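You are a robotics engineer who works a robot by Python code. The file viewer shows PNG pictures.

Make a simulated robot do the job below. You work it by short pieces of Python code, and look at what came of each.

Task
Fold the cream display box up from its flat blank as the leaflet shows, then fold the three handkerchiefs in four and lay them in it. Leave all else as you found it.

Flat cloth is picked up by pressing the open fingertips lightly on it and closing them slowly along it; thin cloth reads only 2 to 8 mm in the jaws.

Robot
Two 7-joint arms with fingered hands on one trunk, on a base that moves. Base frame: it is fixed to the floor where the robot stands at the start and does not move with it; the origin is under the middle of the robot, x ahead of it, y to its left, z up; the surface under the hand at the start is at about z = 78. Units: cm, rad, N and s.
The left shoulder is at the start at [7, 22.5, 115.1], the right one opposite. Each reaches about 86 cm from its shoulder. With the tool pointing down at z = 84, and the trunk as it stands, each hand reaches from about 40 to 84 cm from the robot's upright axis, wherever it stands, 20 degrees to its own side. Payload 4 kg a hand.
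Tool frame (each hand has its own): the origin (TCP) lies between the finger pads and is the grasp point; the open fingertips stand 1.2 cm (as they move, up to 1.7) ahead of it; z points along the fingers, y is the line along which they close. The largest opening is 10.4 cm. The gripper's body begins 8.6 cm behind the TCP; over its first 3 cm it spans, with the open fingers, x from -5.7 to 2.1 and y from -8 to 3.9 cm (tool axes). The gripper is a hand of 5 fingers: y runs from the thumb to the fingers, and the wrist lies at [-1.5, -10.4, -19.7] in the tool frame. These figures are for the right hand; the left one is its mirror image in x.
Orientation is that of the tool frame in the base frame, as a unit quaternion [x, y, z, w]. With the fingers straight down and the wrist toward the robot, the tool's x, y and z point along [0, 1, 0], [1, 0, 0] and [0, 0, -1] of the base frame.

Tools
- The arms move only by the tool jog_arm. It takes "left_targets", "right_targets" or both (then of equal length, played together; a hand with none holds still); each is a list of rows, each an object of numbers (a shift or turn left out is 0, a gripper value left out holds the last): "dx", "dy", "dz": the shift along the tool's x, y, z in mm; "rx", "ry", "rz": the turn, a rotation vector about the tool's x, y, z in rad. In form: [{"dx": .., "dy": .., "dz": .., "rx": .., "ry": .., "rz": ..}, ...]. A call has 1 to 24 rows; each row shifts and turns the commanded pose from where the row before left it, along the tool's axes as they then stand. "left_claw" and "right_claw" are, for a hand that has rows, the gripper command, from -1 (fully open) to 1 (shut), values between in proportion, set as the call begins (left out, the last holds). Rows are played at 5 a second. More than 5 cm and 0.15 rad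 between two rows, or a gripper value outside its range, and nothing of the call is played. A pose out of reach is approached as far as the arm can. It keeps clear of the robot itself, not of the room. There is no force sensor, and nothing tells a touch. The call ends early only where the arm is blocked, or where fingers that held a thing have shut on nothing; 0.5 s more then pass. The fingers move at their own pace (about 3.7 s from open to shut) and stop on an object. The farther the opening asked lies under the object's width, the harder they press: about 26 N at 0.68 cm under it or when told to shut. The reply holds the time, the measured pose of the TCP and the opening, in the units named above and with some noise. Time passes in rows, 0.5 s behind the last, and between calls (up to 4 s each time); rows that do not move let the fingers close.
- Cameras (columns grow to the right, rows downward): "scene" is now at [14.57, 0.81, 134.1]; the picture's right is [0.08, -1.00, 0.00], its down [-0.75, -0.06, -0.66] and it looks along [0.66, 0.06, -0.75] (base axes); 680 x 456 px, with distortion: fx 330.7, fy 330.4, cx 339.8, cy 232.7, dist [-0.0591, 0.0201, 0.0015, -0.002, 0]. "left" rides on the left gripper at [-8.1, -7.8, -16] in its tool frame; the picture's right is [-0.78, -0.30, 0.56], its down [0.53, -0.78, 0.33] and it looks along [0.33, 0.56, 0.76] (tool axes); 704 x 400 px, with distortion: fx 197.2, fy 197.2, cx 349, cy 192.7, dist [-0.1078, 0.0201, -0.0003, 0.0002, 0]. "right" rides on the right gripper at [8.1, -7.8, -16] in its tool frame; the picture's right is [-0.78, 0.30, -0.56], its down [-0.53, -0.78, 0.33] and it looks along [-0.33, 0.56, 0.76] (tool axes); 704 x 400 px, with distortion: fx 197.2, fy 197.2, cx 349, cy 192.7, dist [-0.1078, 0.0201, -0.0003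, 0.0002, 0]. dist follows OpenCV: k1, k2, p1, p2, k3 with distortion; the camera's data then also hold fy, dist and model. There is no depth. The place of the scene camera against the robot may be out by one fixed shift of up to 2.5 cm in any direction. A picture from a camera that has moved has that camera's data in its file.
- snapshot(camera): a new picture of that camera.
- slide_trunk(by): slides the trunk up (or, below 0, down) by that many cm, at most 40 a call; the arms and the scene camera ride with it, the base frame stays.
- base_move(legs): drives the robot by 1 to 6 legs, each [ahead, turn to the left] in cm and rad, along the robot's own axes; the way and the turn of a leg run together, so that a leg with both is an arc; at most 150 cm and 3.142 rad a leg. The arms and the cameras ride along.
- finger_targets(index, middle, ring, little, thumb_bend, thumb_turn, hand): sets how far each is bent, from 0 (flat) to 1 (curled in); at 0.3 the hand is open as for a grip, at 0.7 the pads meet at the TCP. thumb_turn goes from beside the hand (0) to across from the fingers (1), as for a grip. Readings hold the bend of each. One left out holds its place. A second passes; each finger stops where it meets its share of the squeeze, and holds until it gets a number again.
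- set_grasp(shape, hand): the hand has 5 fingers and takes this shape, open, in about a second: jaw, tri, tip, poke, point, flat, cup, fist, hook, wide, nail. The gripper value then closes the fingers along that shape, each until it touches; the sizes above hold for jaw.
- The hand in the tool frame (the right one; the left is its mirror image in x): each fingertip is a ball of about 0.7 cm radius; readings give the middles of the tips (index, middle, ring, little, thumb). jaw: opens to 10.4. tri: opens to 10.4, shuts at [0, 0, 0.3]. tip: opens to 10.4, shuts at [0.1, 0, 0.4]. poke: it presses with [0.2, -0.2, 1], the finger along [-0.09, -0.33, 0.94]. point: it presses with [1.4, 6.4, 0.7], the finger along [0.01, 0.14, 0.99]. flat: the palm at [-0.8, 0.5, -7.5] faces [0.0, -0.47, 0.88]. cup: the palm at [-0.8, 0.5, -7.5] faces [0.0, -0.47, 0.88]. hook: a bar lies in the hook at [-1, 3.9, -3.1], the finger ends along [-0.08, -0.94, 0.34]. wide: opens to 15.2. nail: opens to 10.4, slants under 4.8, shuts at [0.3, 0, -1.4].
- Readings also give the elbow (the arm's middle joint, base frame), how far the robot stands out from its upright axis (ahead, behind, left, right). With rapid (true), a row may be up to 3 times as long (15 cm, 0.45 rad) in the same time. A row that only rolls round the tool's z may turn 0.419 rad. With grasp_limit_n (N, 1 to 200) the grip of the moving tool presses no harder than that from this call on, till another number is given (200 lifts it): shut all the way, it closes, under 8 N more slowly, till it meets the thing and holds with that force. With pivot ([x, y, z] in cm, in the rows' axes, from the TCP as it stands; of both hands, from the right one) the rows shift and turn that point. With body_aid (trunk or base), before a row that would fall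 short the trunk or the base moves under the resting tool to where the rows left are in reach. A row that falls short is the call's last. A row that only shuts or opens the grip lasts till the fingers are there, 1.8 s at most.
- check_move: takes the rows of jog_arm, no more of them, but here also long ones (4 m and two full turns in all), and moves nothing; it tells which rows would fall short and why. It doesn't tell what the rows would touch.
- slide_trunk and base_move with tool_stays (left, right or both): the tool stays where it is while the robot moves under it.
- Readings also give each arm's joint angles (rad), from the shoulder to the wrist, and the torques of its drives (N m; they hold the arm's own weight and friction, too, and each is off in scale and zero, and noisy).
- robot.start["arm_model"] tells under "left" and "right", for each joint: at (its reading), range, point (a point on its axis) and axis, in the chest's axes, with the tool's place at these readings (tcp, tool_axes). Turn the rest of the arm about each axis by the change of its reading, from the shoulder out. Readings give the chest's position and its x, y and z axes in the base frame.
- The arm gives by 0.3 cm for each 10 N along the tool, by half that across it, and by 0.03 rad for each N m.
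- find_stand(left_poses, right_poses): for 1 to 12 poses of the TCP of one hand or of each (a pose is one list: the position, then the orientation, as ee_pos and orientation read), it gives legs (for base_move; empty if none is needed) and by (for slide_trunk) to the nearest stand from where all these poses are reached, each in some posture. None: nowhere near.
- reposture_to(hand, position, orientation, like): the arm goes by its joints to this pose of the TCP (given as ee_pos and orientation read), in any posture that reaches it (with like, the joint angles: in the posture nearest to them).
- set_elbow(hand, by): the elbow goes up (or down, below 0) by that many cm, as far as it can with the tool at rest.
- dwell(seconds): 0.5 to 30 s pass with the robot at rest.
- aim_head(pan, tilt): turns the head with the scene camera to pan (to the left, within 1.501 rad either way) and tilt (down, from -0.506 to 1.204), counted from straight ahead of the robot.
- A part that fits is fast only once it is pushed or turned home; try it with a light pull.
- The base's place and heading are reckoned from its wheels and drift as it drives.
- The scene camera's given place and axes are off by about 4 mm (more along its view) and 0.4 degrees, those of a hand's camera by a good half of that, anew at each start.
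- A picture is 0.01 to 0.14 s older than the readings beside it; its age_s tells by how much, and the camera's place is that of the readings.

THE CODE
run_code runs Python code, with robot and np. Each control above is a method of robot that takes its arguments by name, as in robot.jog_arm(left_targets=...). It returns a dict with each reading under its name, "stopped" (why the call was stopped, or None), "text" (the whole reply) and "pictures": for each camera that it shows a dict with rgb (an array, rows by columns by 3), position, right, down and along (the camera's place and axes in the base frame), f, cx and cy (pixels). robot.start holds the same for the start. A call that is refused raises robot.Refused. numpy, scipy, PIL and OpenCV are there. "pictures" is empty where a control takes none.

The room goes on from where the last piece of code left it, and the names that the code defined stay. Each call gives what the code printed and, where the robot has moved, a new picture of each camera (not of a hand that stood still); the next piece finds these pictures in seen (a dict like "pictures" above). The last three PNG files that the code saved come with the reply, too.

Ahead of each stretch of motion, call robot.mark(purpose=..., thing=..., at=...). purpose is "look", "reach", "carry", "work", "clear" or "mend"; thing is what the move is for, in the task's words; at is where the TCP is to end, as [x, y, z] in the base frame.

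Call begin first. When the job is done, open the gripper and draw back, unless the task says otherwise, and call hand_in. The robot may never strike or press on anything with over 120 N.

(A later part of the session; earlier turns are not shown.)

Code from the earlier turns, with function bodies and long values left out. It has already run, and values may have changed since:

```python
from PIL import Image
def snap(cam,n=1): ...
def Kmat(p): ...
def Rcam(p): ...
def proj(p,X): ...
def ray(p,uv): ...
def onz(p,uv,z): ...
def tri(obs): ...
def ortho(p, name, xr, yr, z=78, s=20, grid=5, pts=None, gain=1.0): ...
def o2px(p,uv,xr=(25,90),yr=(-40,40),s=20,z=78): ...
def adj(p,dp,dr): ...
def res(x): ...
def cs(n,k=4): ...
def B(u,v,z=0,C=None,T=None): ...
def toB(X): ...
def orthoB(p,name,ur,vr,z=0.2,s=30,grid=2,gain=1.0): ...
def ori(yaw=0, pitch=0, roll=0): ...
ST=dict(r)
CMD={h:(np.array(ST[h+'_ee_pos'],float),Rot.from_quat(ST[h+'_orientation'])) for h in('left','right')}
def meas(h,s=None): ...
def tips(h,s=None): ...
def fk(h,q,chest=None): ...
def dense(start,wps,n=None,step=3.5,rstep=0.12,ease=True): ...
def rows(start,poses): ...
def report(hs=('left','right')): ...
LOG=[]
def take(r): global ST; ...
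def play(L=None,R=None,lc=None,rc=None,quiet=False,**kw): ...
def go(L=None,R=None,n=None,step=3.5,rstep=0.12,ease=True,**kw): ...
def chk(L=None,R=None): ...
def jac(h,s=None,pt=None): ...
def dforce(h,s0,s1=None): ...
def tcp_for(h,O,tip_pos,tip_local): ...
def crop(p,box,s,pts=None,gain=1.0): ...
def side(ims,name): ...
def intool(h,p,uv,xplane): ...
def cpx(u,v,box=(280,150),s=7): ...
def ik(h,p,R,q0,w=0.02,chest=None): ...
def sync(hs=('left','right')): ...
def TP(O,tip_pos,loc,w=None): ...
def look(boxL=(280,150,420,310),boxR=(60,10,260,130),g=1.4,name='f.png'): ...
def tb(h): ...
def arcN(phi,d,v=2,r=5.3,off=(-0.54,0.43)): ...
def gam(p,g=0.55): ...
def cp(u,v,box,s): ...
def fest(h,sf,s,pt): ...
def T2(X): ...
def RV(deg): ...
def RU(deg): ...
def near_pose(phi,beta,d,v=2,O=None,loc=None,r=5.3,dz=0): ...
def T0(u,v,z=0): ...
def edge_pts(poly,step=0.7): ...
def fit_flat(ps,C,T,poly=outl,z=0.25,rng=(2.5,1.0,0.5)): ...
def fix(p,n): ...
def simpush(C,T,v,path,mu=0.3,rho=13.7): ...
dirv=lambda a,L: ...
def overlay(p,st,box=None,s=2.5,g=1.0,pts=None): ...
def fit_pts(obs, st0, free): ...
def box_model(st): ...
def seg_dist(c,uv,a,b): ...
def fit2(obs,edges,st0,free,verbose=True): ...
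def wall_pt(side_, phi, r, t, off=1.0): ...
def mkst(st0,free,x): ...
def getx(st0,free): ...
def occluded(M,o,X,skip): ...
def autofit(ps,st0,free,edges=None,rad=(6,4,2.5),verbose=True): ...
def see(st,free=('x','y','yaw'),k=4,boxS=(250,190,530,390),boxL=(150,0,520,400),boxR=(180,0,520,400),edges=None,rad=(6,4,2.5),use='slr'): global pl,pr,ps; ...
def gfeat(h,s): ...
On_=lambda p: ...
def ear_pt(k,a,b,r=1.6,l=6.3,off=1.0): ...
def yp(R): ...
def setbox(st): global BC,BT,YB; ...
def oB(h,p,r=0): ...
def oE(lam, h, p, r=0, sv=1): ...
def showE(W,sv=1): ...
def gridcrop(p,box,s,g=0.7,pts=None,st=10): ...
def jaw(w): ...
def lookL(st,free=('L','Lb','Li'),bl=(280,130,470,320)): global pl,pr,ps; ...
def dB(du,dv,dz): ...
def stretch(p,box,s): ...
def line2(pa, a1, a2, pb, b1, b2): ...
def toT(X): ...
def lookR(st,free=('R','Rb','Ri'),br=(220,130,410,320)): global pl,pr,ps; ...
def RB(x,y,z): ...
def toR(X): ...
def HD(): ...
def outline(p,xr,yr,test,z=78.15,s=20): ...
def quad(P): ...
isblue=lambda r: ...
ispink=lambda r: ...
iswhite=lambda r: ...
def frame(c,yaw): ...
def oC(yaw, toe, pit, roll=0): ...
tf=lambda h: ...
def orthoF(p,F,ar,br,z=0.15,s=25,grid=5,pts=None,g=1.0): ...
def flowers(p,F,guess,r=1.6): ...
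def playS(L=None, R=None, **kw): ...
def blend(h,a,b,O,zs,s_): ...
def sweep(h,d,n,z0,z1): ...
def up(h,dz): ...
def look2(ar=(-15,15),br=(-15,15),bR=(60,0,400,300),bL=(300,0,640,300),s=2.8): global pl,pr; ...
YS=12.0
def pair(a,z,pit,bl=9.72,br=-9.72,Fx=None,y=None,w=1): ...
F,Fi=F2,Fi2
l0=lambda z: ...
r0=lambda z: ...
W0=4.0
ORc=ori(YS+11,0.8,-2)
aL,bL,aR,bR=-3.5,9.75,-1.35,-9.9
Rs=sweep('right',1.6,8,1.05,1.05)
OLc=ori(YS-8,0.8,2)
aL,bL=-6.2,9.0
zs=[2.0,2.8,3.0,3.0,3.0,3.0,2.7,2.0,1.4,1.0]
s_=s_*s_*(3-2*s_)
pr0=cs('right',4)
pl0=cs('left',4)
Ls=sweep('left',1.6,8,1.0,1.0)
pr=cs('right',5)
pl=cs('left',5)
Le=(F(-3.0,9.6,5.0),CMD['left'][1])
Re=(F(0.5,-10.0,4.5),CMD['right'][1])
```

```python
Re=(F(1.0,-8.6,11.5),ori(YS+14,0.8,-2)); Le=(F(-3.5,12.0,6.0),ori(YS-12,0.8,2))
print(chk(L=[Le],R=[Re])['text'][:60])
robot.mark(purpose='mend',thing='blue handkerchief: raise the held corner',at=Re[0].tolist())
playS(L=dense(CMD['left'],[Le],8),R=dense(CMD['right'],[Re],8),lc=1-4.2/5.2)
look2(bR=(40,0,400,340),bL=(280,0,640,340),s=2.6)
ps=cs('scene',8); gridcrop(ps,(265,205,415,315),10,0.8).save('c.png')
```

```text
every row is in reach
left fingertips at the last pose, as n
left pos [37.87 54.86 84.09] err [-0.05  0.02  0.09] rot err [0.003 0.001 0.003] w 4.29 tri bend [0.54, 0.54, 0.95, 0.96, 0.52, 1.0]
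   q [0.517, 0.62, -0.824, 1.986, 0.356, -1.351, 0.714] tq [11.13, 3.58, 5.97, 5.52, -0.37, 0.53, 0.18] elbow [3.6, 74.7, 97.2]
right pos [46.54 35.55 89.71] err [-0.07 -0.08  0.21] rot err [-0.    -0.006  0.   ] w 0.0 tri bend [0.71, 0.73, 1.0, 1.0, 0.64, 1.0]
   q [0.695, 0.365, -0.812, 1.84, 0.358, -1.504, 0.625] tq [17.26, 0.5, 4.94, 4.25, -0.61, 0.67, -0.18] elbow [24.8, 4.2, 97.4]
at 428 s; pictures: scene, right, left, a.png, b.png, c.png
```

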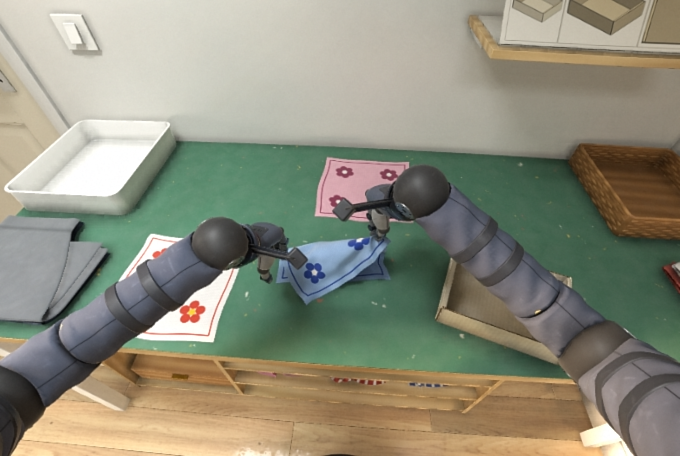

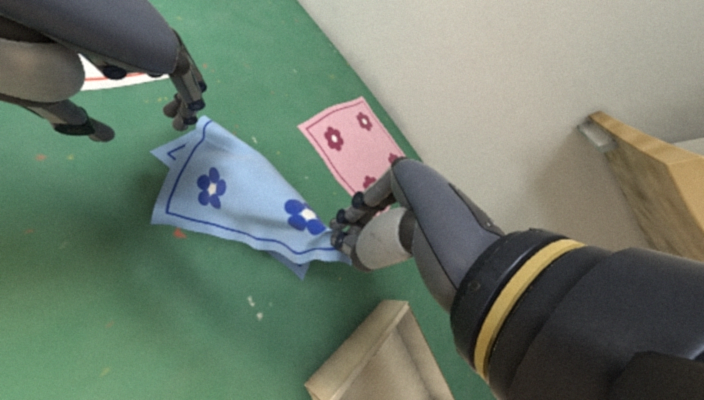

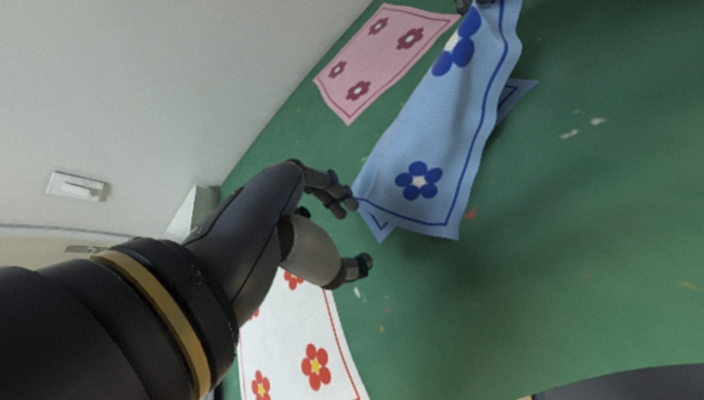

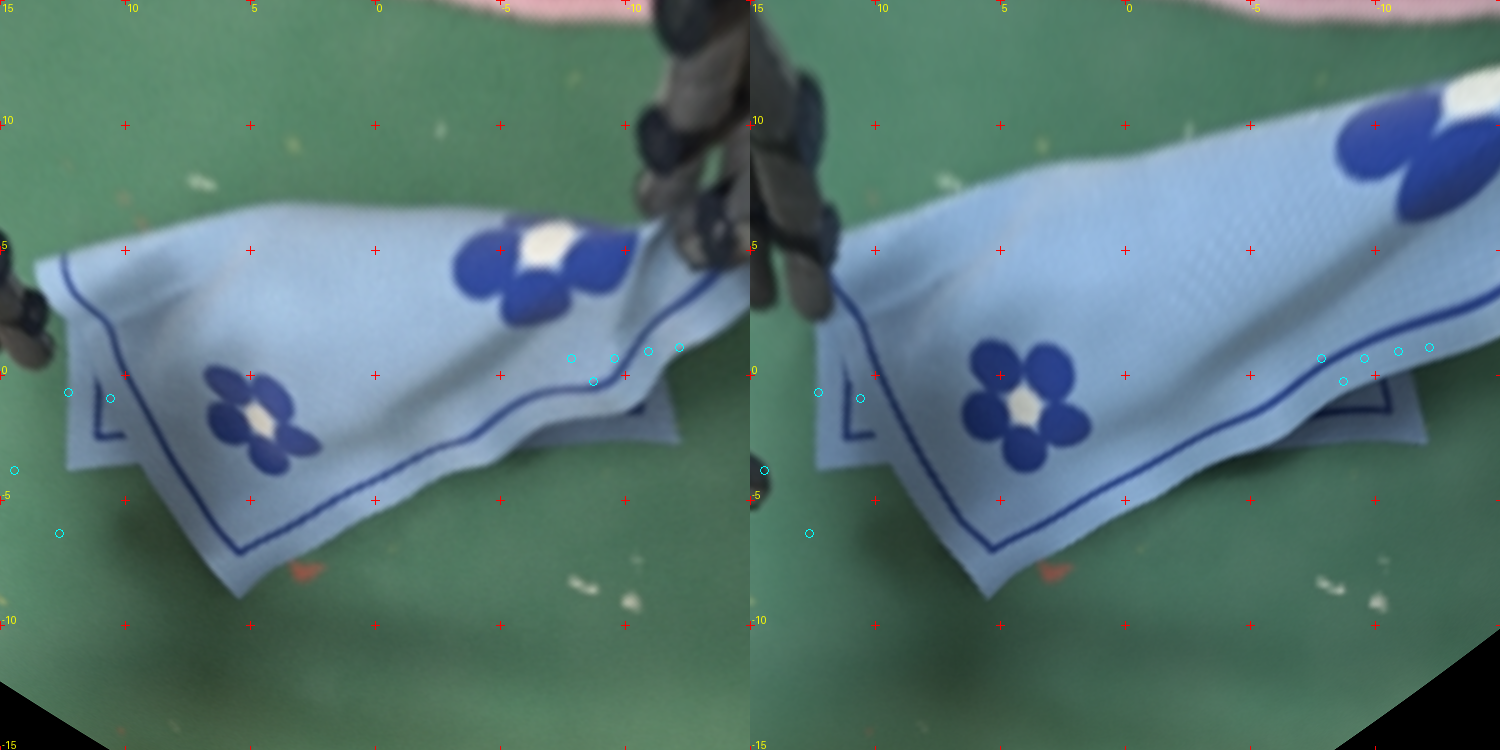

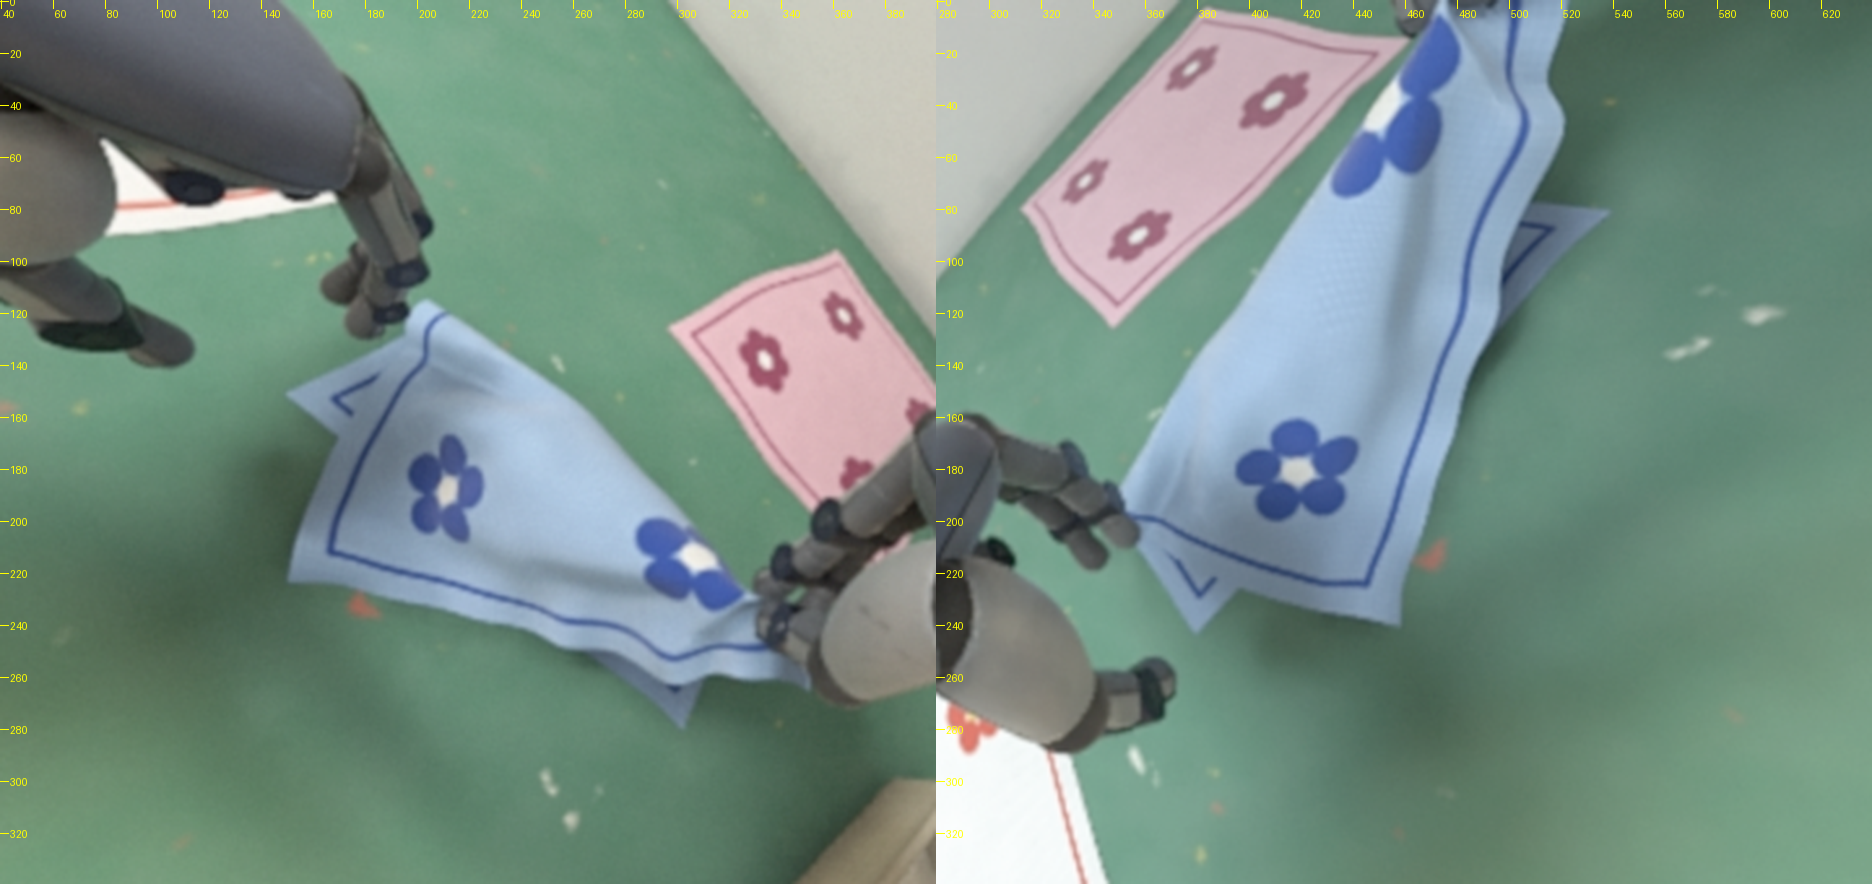

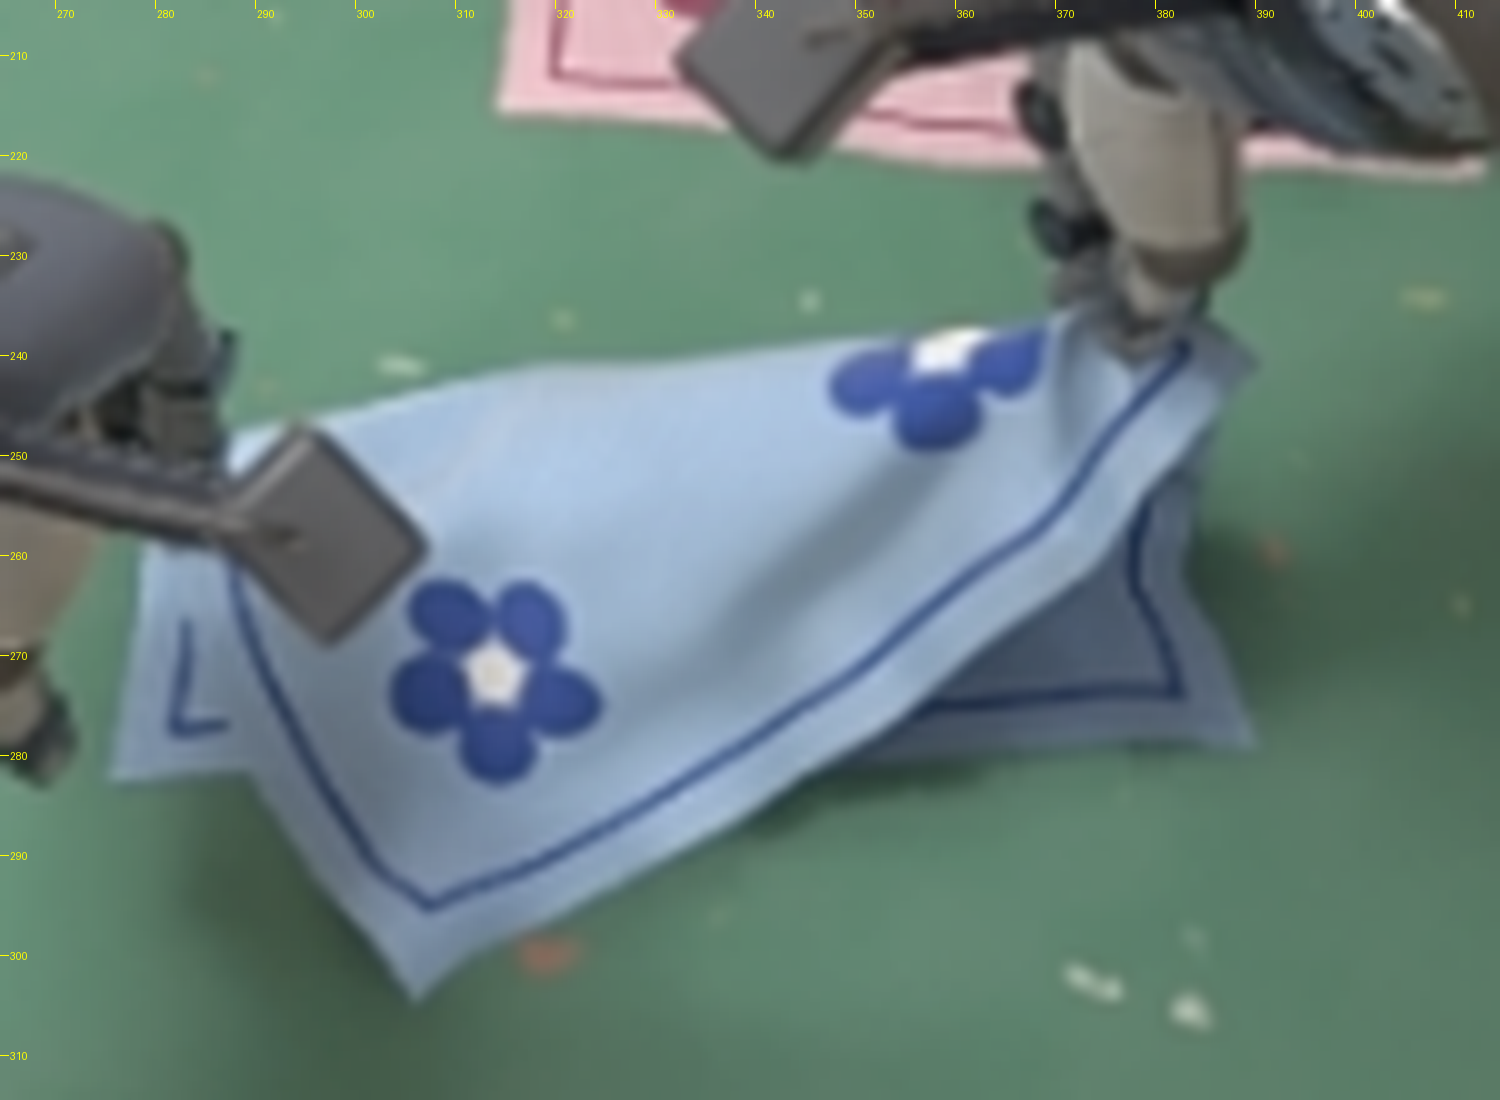

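```python
import inspect, time
ps=cs('scene',4)
look2()
Image.fromarray(ps['rgb']).resize((1360,912),Image.BICUBIC).save('c.png')
report()
print(tf('left'),tf('right'))
```

```text
left pos [37.87 54.86 84.09] err [-0.05  0.02  0.09] rot err [0.003 0.001 0.003] w 4.29 tri bend [0.54, 0.54, 0.95, 0.96, 0.52, 1.0]
   q [0.517, 0.62, -0.824, 1.986, 0.356, -1.351, 0.714] tq [11.13, 3.58, 5.97, 5.52, -0.37, 0.53, 0.18] elbow [3.6, 74.7, 97.2]
right pos [46.54 35.55 89.71] err [-0.07 -0.08  0.21] rot err [-0.    -0.006  0.   ] w 0.0 tri bend [0.71, 0.73, 1.0, 1.0, 0.64, 1.0]
   q [0.695, 0.365, -0.812, 1.84, 0.358, -1.504, 0.625] tq [17.26, 0.5, 4.94, 4.25, -0.61, 0.67, -0.18] elbow [24.8, 4.2, 97.4]
[[-0.92 10.56  5.72]
 [-0.68 12.27  5.77]
 [-3.83 14.42 11.68]
 [-3.69 15.59 12.44]
 [-6.33 12.61  5.77]] [[  0.65  -7.84  11.4 ]
 [  0.65  -9.58  11.49]
 [  0.95 -10.95  18.44]
 [  1.12 -12.17  18.93]
 [ -0.24  -8.73  11.44]]
at 432 s; pictures: a.png, b.png, c.png
```

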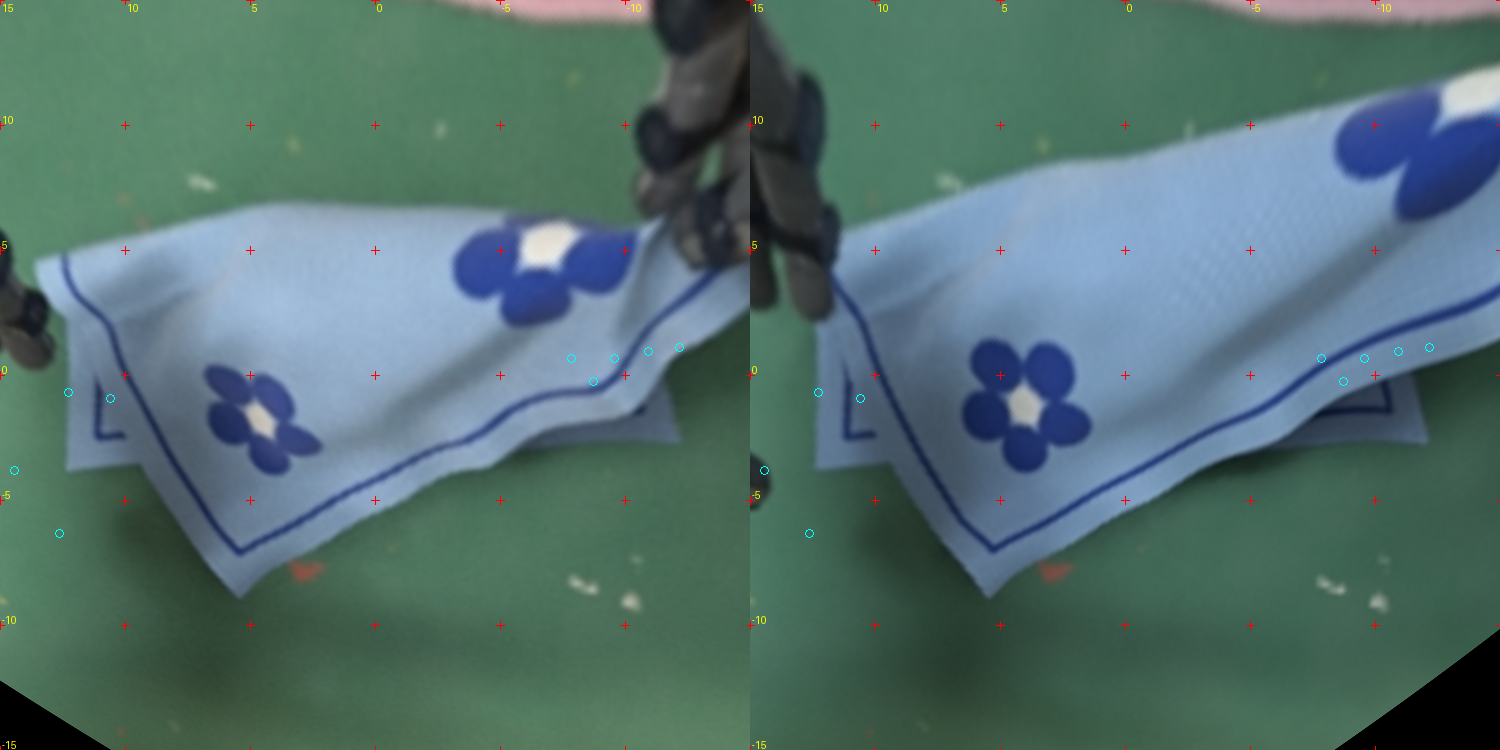

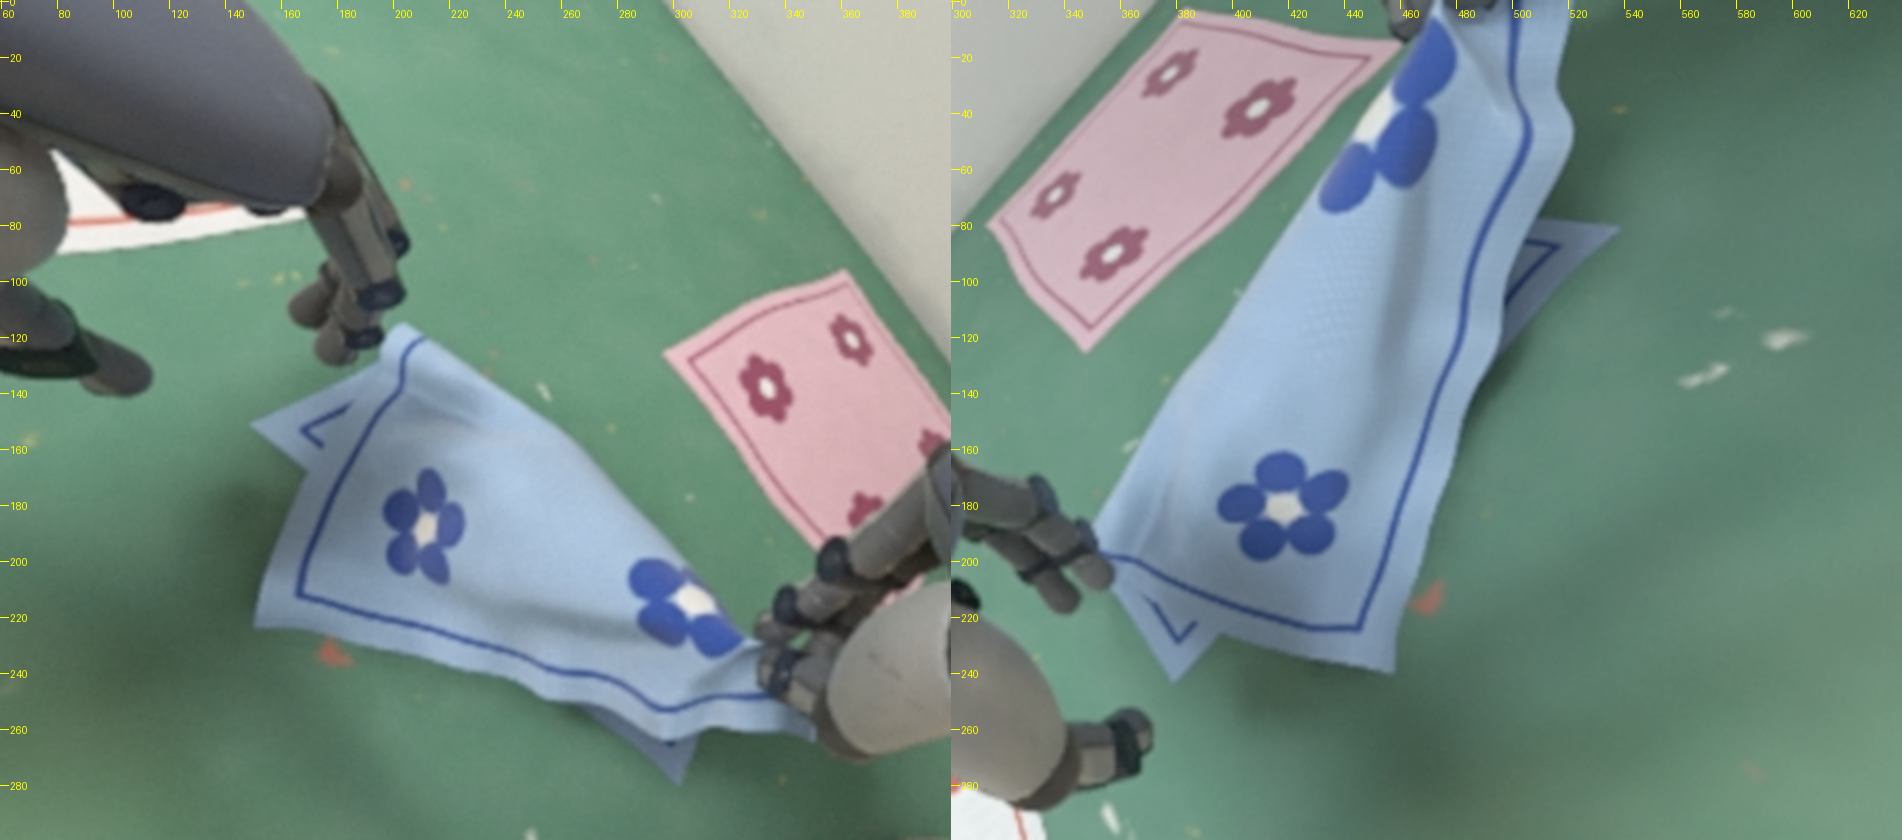

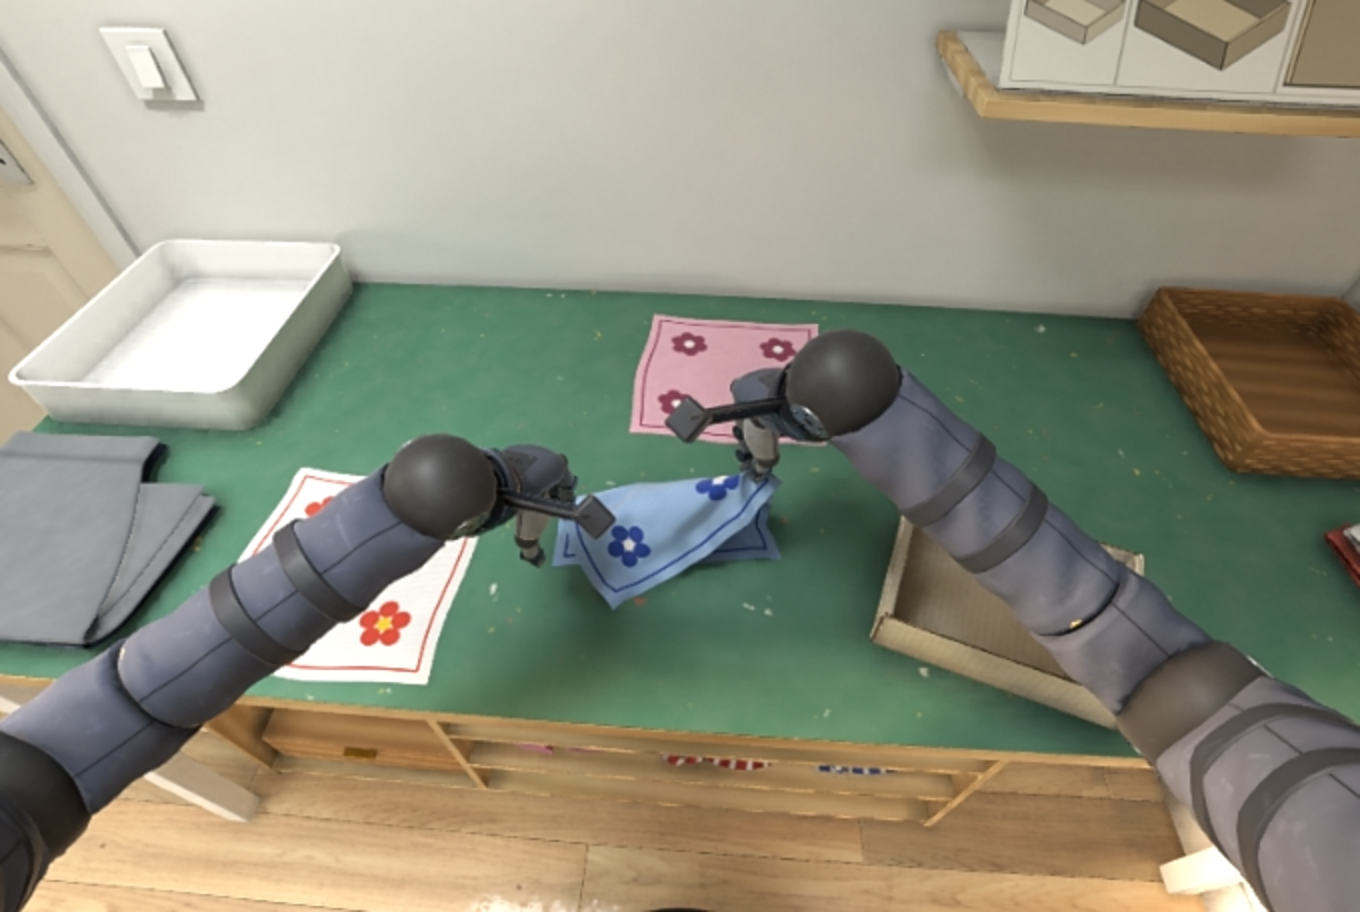

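```python
print(LOG[-1].keys())
def hd(R):
    y=R.apply([0,1,0]); return np.degrees(np.arctan2(y[1],y[0]))
prev={}
for i,s in enumerate(LOG):
    t=s.get('t',s.get('time'))
    if t is None or t<300: continue
    out=f"{i} t={t:.0f} "
    for h in('left','right'):
        try: p,R=meas(h,s)
        except Exception as e: continue
        q=Fi(p); z=R.apply([0,0,1])
        key=(tuple(q.round(0)),round(s[h+'_width']))
        if prev.get(h)!=key:
            out+=f"| {h[0]} ({q[0]:.1f},{q[1]:.1f},{q[2]:.1f}) hd{hd(R)-12:.0f} tilt{np.degrees(np.arccos(-z[2])):.0f} w{s[h+'_width']:.1f} {s[h+'_shape']} tb{s[h+'_bend'][4]}"
        prev[h]=key
    if '|' in out: print(out)
```

```text
dict_keys(['stopped', 'text', 'time', 'left_ee_pos', 'left_orientation', 'left_width', 'left_shape', 'left_bend', 'left_fingertips', 'left_joint angles', 'left_joint torques', 'left_elbow', 'right_ee_pos', 'right_orientation', 'right_width', 'right_shape', 'right_bend', 'right_fingertips', 'right_joint angles', 'right_joint torques', 'right_elbow', "left joints allow a turn about the tool's z of", "right joints allow a turn about the tool's z of", 'trunk travel left (down, up)', 'robot x, y, heading', 'stands out', 'chest position', 'chest axes', 'head pan, tilt'])
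133 t=303 | l (6.2,7.6,15.2) hd-72 tilt10 w0.0 jaw tb0.66| r (-0.7,-18.9,15.0) hd88 tilt12 w0.0 jaw tb0.7
134 t=307 | l (-2.1,9.8,12.0) hd-1 tilt0 w0.1 jaw tb0.66
135 t=311 | r (0.1,-15.1,12.0) hd11 tilt0 w0.0 jaw tb0.7
136 t=314 | l (-1.8,7.6,1.3) hd-4 tilt1 w6.0 jaw tb0.48| r (-0.1,-12.2,1.2) hd14 tilt1 w5.9 jaw tb0.48
137 t=315 | l (-1.7,7.6,1.2) hd-4 tilt2 w3.5 jaw tb0.58| r (-0.1,-12.1,1.3) hd14 tilt2 w3.5 jaw tb0.57
138 t=318 | l (-2.3,7.5,1.1) hd-4 tilt1 w9.7 jaw tb0.34| r (-0.6,-12.1,1.1) hd14 tilt1 w9.5 jaw tb0.35
139 t=321 | l (-3.8,7.3,1.2) hd-4 tilt1 w3.6 jaw tb0.58| r (-2.1,-12.2,1.3) hd14 tilt1 w7.7 jaw tb0.38
140 t=323 | l (-4.1,7.3,1.3) hd-4 tilt1 w7.6 jaw tb0.39| r (-2.2,-12.2,1.3) hd14 tilt1 w7.1 jaw tb0.43
141 t=325 | l (-2.1,7.5,1.1) hd-4 tilt1 w10.3 jaw tb0.29| r (-0.4,-12.2,1.1) hd14 tilt1 w10.3 jaw tb0.33
142 t=328 | l (-1.6,7.4,1.3) hd-6 tilt2 w4.6 jaw tb0.52| r (-1.9,-12.5,1.3) hd13 tilt2 w4.6 jaw tb0.53
143 t=330 | l (0.5,7.1,1.3) hd-6 tilt2 w0.9 jaw tb0.55| r (0.2,-12.0,1.4) hd13 tilt2 w0.0 jaw tb0.7
144 t=332 | l (0.5,7.1,3.3) hd-6 tilt2 w0.0 jaw tb0.64| r (0.2,-12.0,4.2) hd13 tilt2 w0.0 jaw tb0.72
145 t=334 | r (1.3,-12.0,1.3) hd14 tilt1 w4.9 jaw tb0.51
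146 t=336 | r (-1.3,-12.7,1.1) hd14 tilt1 w9.6 jaw tb0.35
147 t=342 | l (0.5,7.1,3.3) hd-6 tilt2 w0.0 jaw tb0.64| r (-0.9,-11.9,1.3) hd15 tilt1 w3.5 jaw tb0.56
148 t=344 | l (0.5,7.1,3.3) hd-6 tilt2 w0.0 jaw tb0.64| r (0.5,-11.5,1.4) hd15 tilt1 w0.0 jaw tb0.62
149 t=347 | l (4.2,7.9,13.1) hd-5 tilt5 w0.0 jaw tb0.64| r (5.1,-11.5,13.2) hd12 tilt5 w0.0 jaw tb0.65
150 t=353 | l (6.0,9.7,1.9) hd-8 tilt15 w0.0 jaw tb0.64| r (6.0,-9.7,2.0) hd9 tilt15 w0.0 jaw tb0.65
151 t=356 | l (5.0,12.1,10.1) hd-50 tilt0 w3.8 jaw tb0.55| r (5.1,-12.0,10.1) hd50 tilt0 w3.8 jaw tb0.56
152 t=359 | l (-2.0,-0.1,1.3) hd-89 tilt1 w4.1 jaw tb0.54| r (6.5,-8.6,7.7) hd85 tilt0 w3.8 jaw tb0.56
153 t=362 | l (-2.0,-1.6,1.3) hd-89 tilt0 w0.0 jaw tb0.7| r (6.5,-8.6,7.7) hd85 tilt0 w3.8 jaw tb0.56
154 t=364 | l (-2.0,-0.0,1.2) hd-89 tilt1 w3.0 jaw tb0.6| r (1.5,-12.0,6.1) hd90 tilt1 w3.8 jaw tb0.56
155 t=366 | l (-1.7,0.4,1.3) hd-89 tilt1 w5.0 jaw tb0.51| r (1.6,-14.0,6.2) hd90 tilt1 w3.8 jaw tb0.56
156 t=370 | l (-2.8,12.5,1.5) hd-92 tilt3 w9.6 jaw tb0.35| r (-2.8,-12.5,1.6) hd92 tilt3 w9.7 jaw tb0.34
157 t=371 | l (-1.3,16.0,1.5) hd-92 tilt3 w9.6 jaw tb0.35| r (-1.2,-15.8,1.5) hd92 tilt3 w9.7 jaw tb0.34
158 t=374 | l (-1.8,19.4,6.8) hd-88 tilt3 w9.6 jaw tb0.35| r (-2.0,-15.3,6.3) hd92 tilt3 w9.6 jaw tb0.33
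159 t=379 | r (-0.3,-14.8,1.5) hd95 tilt5 w9.7 jaw tb0.33
160 t=384 | l (1.1,14.0,1.4) hd-108 tilt5 w9.5 jaw tb0.35
161 t=387 | l (-1.0,25.1,11.1) hd-55 tilt0 w9.6 jaw tb0.35| r (1.3,-10.9,3.5) hd91 tilt1 w3.7 jaw tb0.56
162 t=391 | r (1.4,-10.6,1.3) hd91 tilt1 w3.7 jaw tb0.56
163 t=394 | r (1.4,-8.9,1.2) hd91 tilt1 w0.0 jaw tb0.69
164 t=397 | r (1.4,-7.8,4.2) hd91 tilt1 w0.0 jaw tb0.74
165 t=399 | r (1.4,-7.8,4.2) hd91 tilt1 w9.6 tri tb0.35
167 t=409 | l (-11.2,11.4,1.5) hd-20 tilt4 w9.6 tri tb0.35| r (-12.0,-10.8,1.4) hd20 tilt4 w9.7 tri tb0.35
168 t=414 | l (-3.5,9.8,1.2) hd-5 tilt2 w4.0 tri tb0.53| r (-1.3,-9.9,1.3) hd11 tilt2 w3.9 tri tb0.55
169 t=417 | l (-2.0,9.7,1.2) hd-5 tilt2 w0.0 tri tb0.7| r (0.2,-9.6,1.2) hd11 tilt2 w0.0 tri tb0.63
170 t=420 | l (-6.2,9.1,1.2) hd-8 tilt2 w4.0 tri tb0.54
171 t=422 | l (-4.7,8.8,1.1) hd-8 tilt2 w0.2 tri tb0.62
172 t=424 | l (-3.0,9.6,5.1) hd-8 tilt2 w0.0 tri tb0.68| r (0.5,-10.1,4.6) hd11 tilt2 w0.0 tri tb0.64
173 t=426 | l (-3.5,12.0,6.1) hd-12 tilt2 w4.3 tri tb0.52| r (0.9,-8.7,11.7) hd14 tilt2 w0.0 tri tb0.64
at 432 s; pictures: none, as the robot has not moved
```

```python
robot.mark(purpose='mend',thing='blue handkerchief',at=list(F(-6.4,-9.7,2.0)))
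OR_=ori(YS+14,0.8,-2)
Rw=[(F(-2.4,-9.0,9.2),OR_),(F(-5.0,-9.4,5.9),OR_),(F(-6.4,-9.7,2.0),OR_)]
Lw=[(F(0.5,10.5,5.5),ori(YS+6,0.8,2))]
go(L=Lw,R=Rw,n=7,lc=1-3.9/5.2,quiet=True)
# let go at 2 cm, rise and move on to the midline's right end
playS(R=[(F(-6.5,-9.7,2.0),OR_),(F(-6.6,-9.7,2.1),OR_),(F(-6.6,-9.7,2.6),OR_)],rc=1-3.9/5.2,quiet=True)
robot.mark(purpose='mend',thing='blue handkerchief',at=list(F(0.5,-10,5.5)))
go(R=[(F(-5.5,-9.8,5.5),ori(YS+16,0.8,-2)),(F(0.5,-10.2,5.5),ori(YS+18,0.8,-2))],n=5)
look2()
```

```text
right pos [46.48 33.94 83.64] err [ 0.03 -0.02  0.14] rot err [-0.001 -0.     0.   ] w 3.83 tri bend [0.55, 0.55, 0.95, 0.96, 0.56, 1.0]
   q [0.614, 0.443, -0.855, 1.78, 0.375, -1.299, 0.576] tq [16.06, 2.23, 4.62, 4.63, -0.71, 0.76, -0.13] elbow [22.8, 1.4, 96.5]
at 437 s; pictures: scene, right, left, a.png, b.png
```

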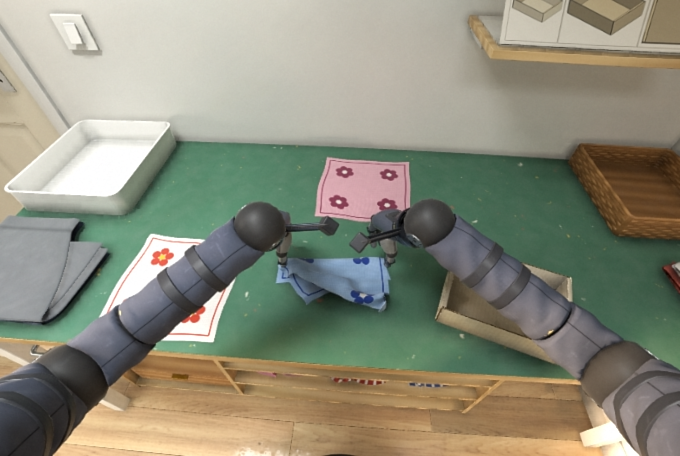

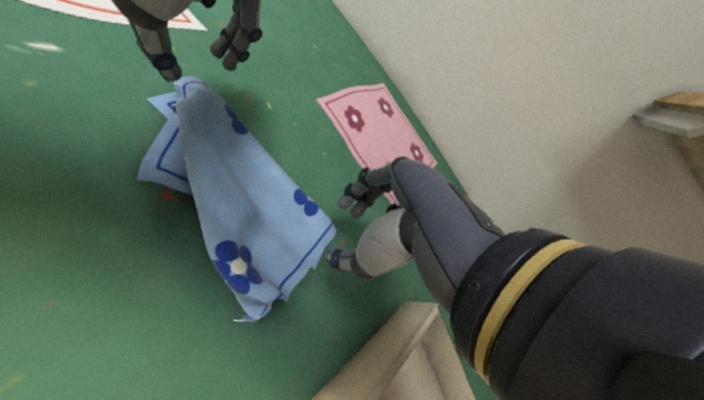

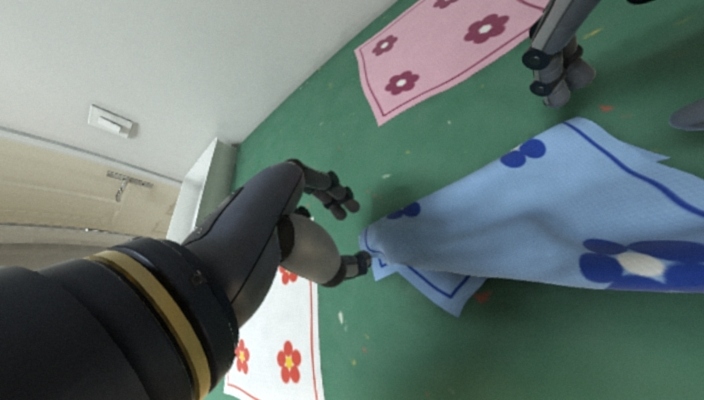

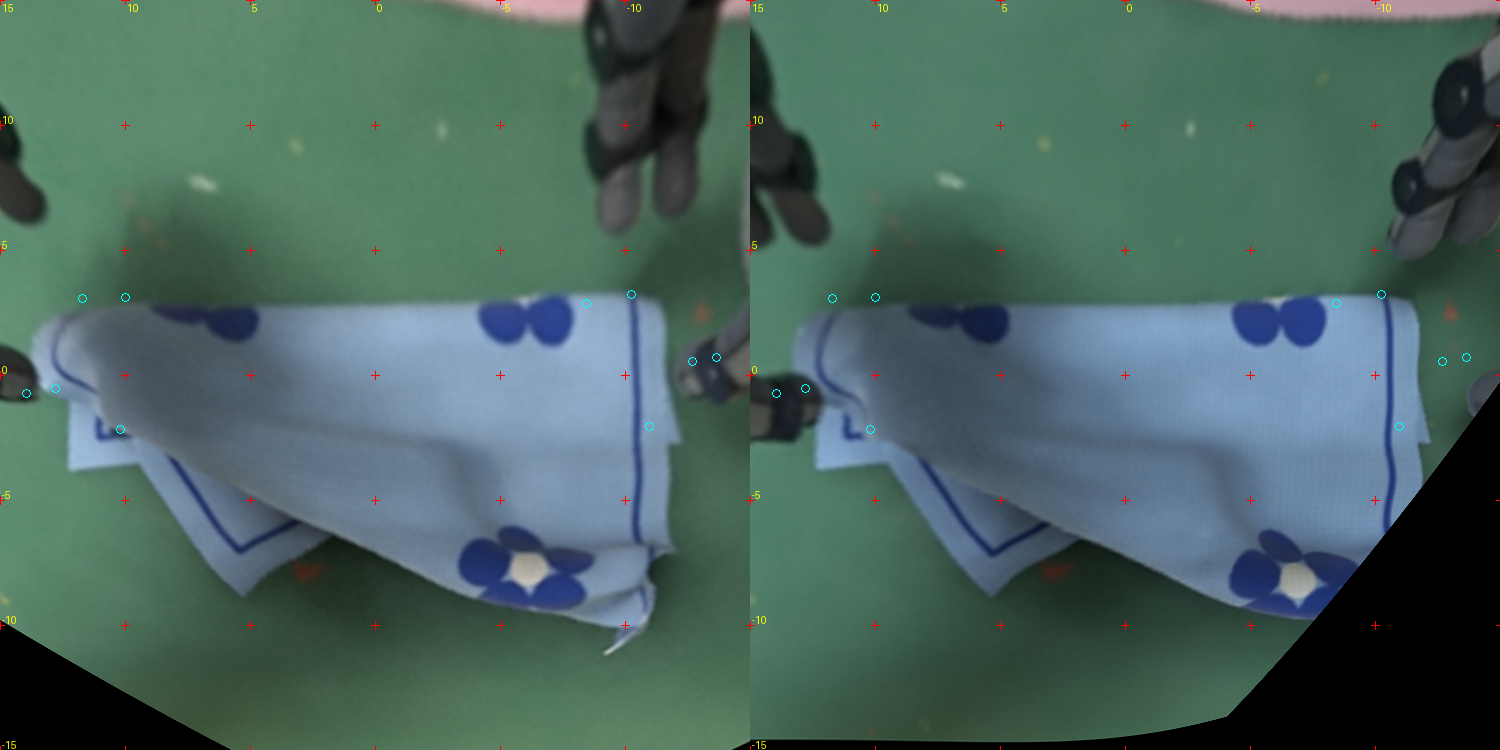

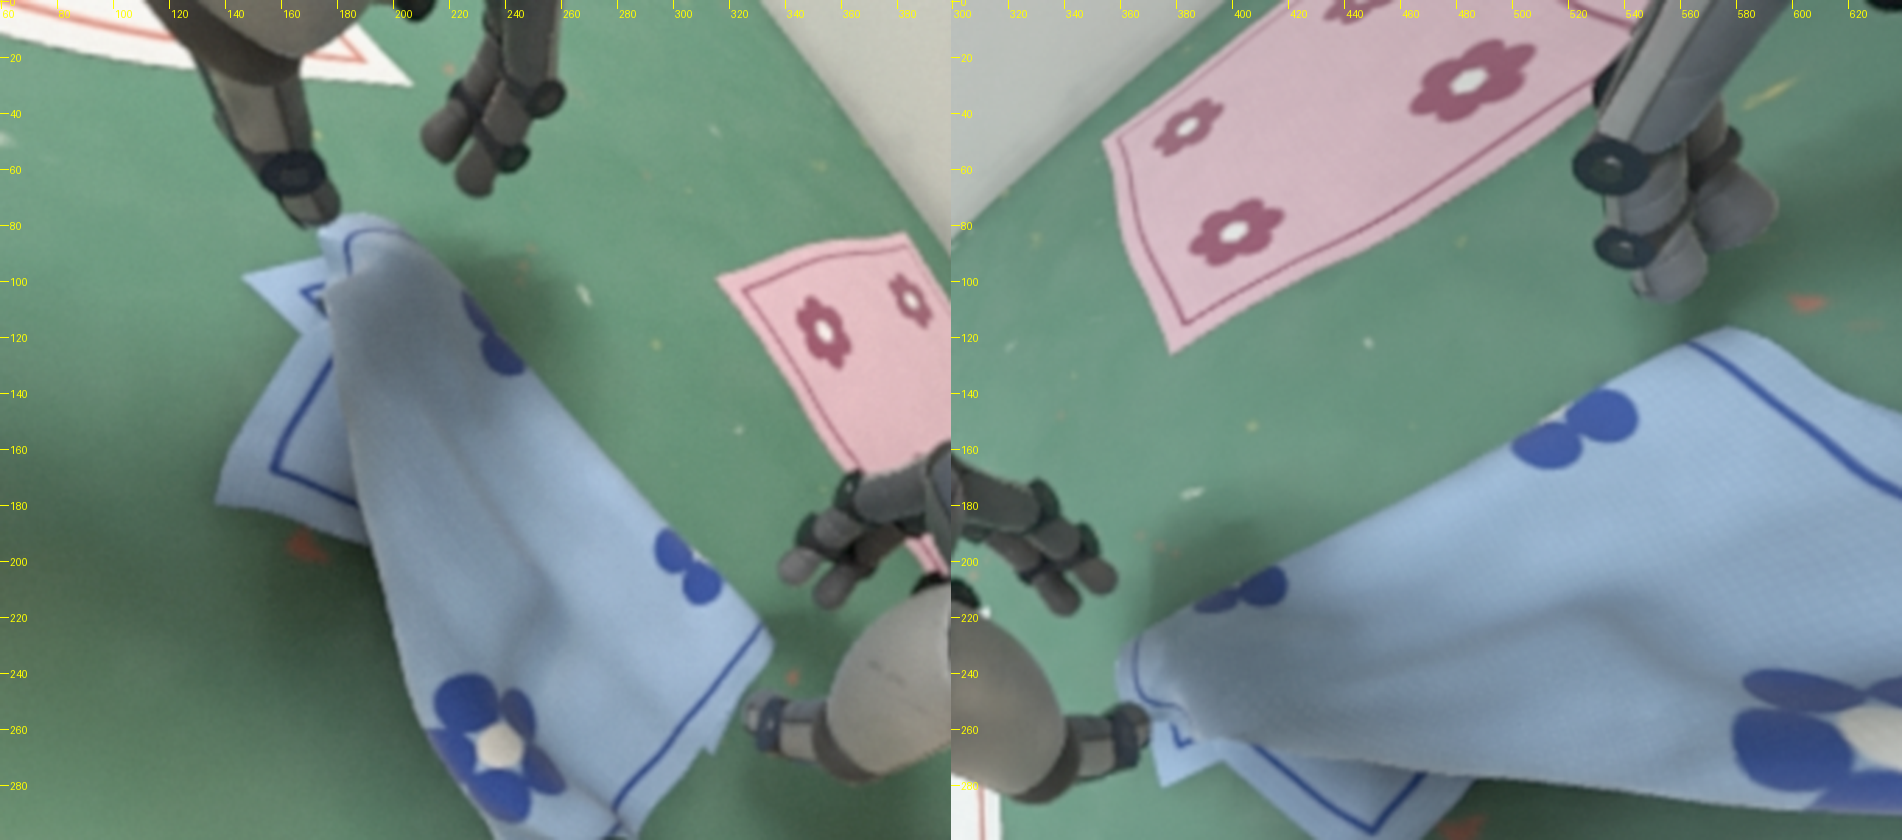

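```python
pl=cs('left',10);pr=cs('right',10);ps=cs('scene',10)
P_=np.r_[tf('left'),tf('right')]
side([orthoF(p,F,(-10,6),(2,16),z=0.6,s=45,grid=2,pts=P_) for p in(pr,pl,ps)],'a.png')
side([gridcrop(pr,(135,65,245,175),8,0.8,st=10),gridcrop(pl,(345,195,455,305),8,0.7,st=10)],'b.png')
print(Fi(pl['position']),Fi(pr['position']),Fi(ps['position']))
```

```text
[-6.33190896  1.09660923 20.91418222] [-9.96985619 -4.55743102 21.41884867] [-42.19234746  -1.73401895  60.27205467]
at 437 s; pictures: a.png, b.png
```

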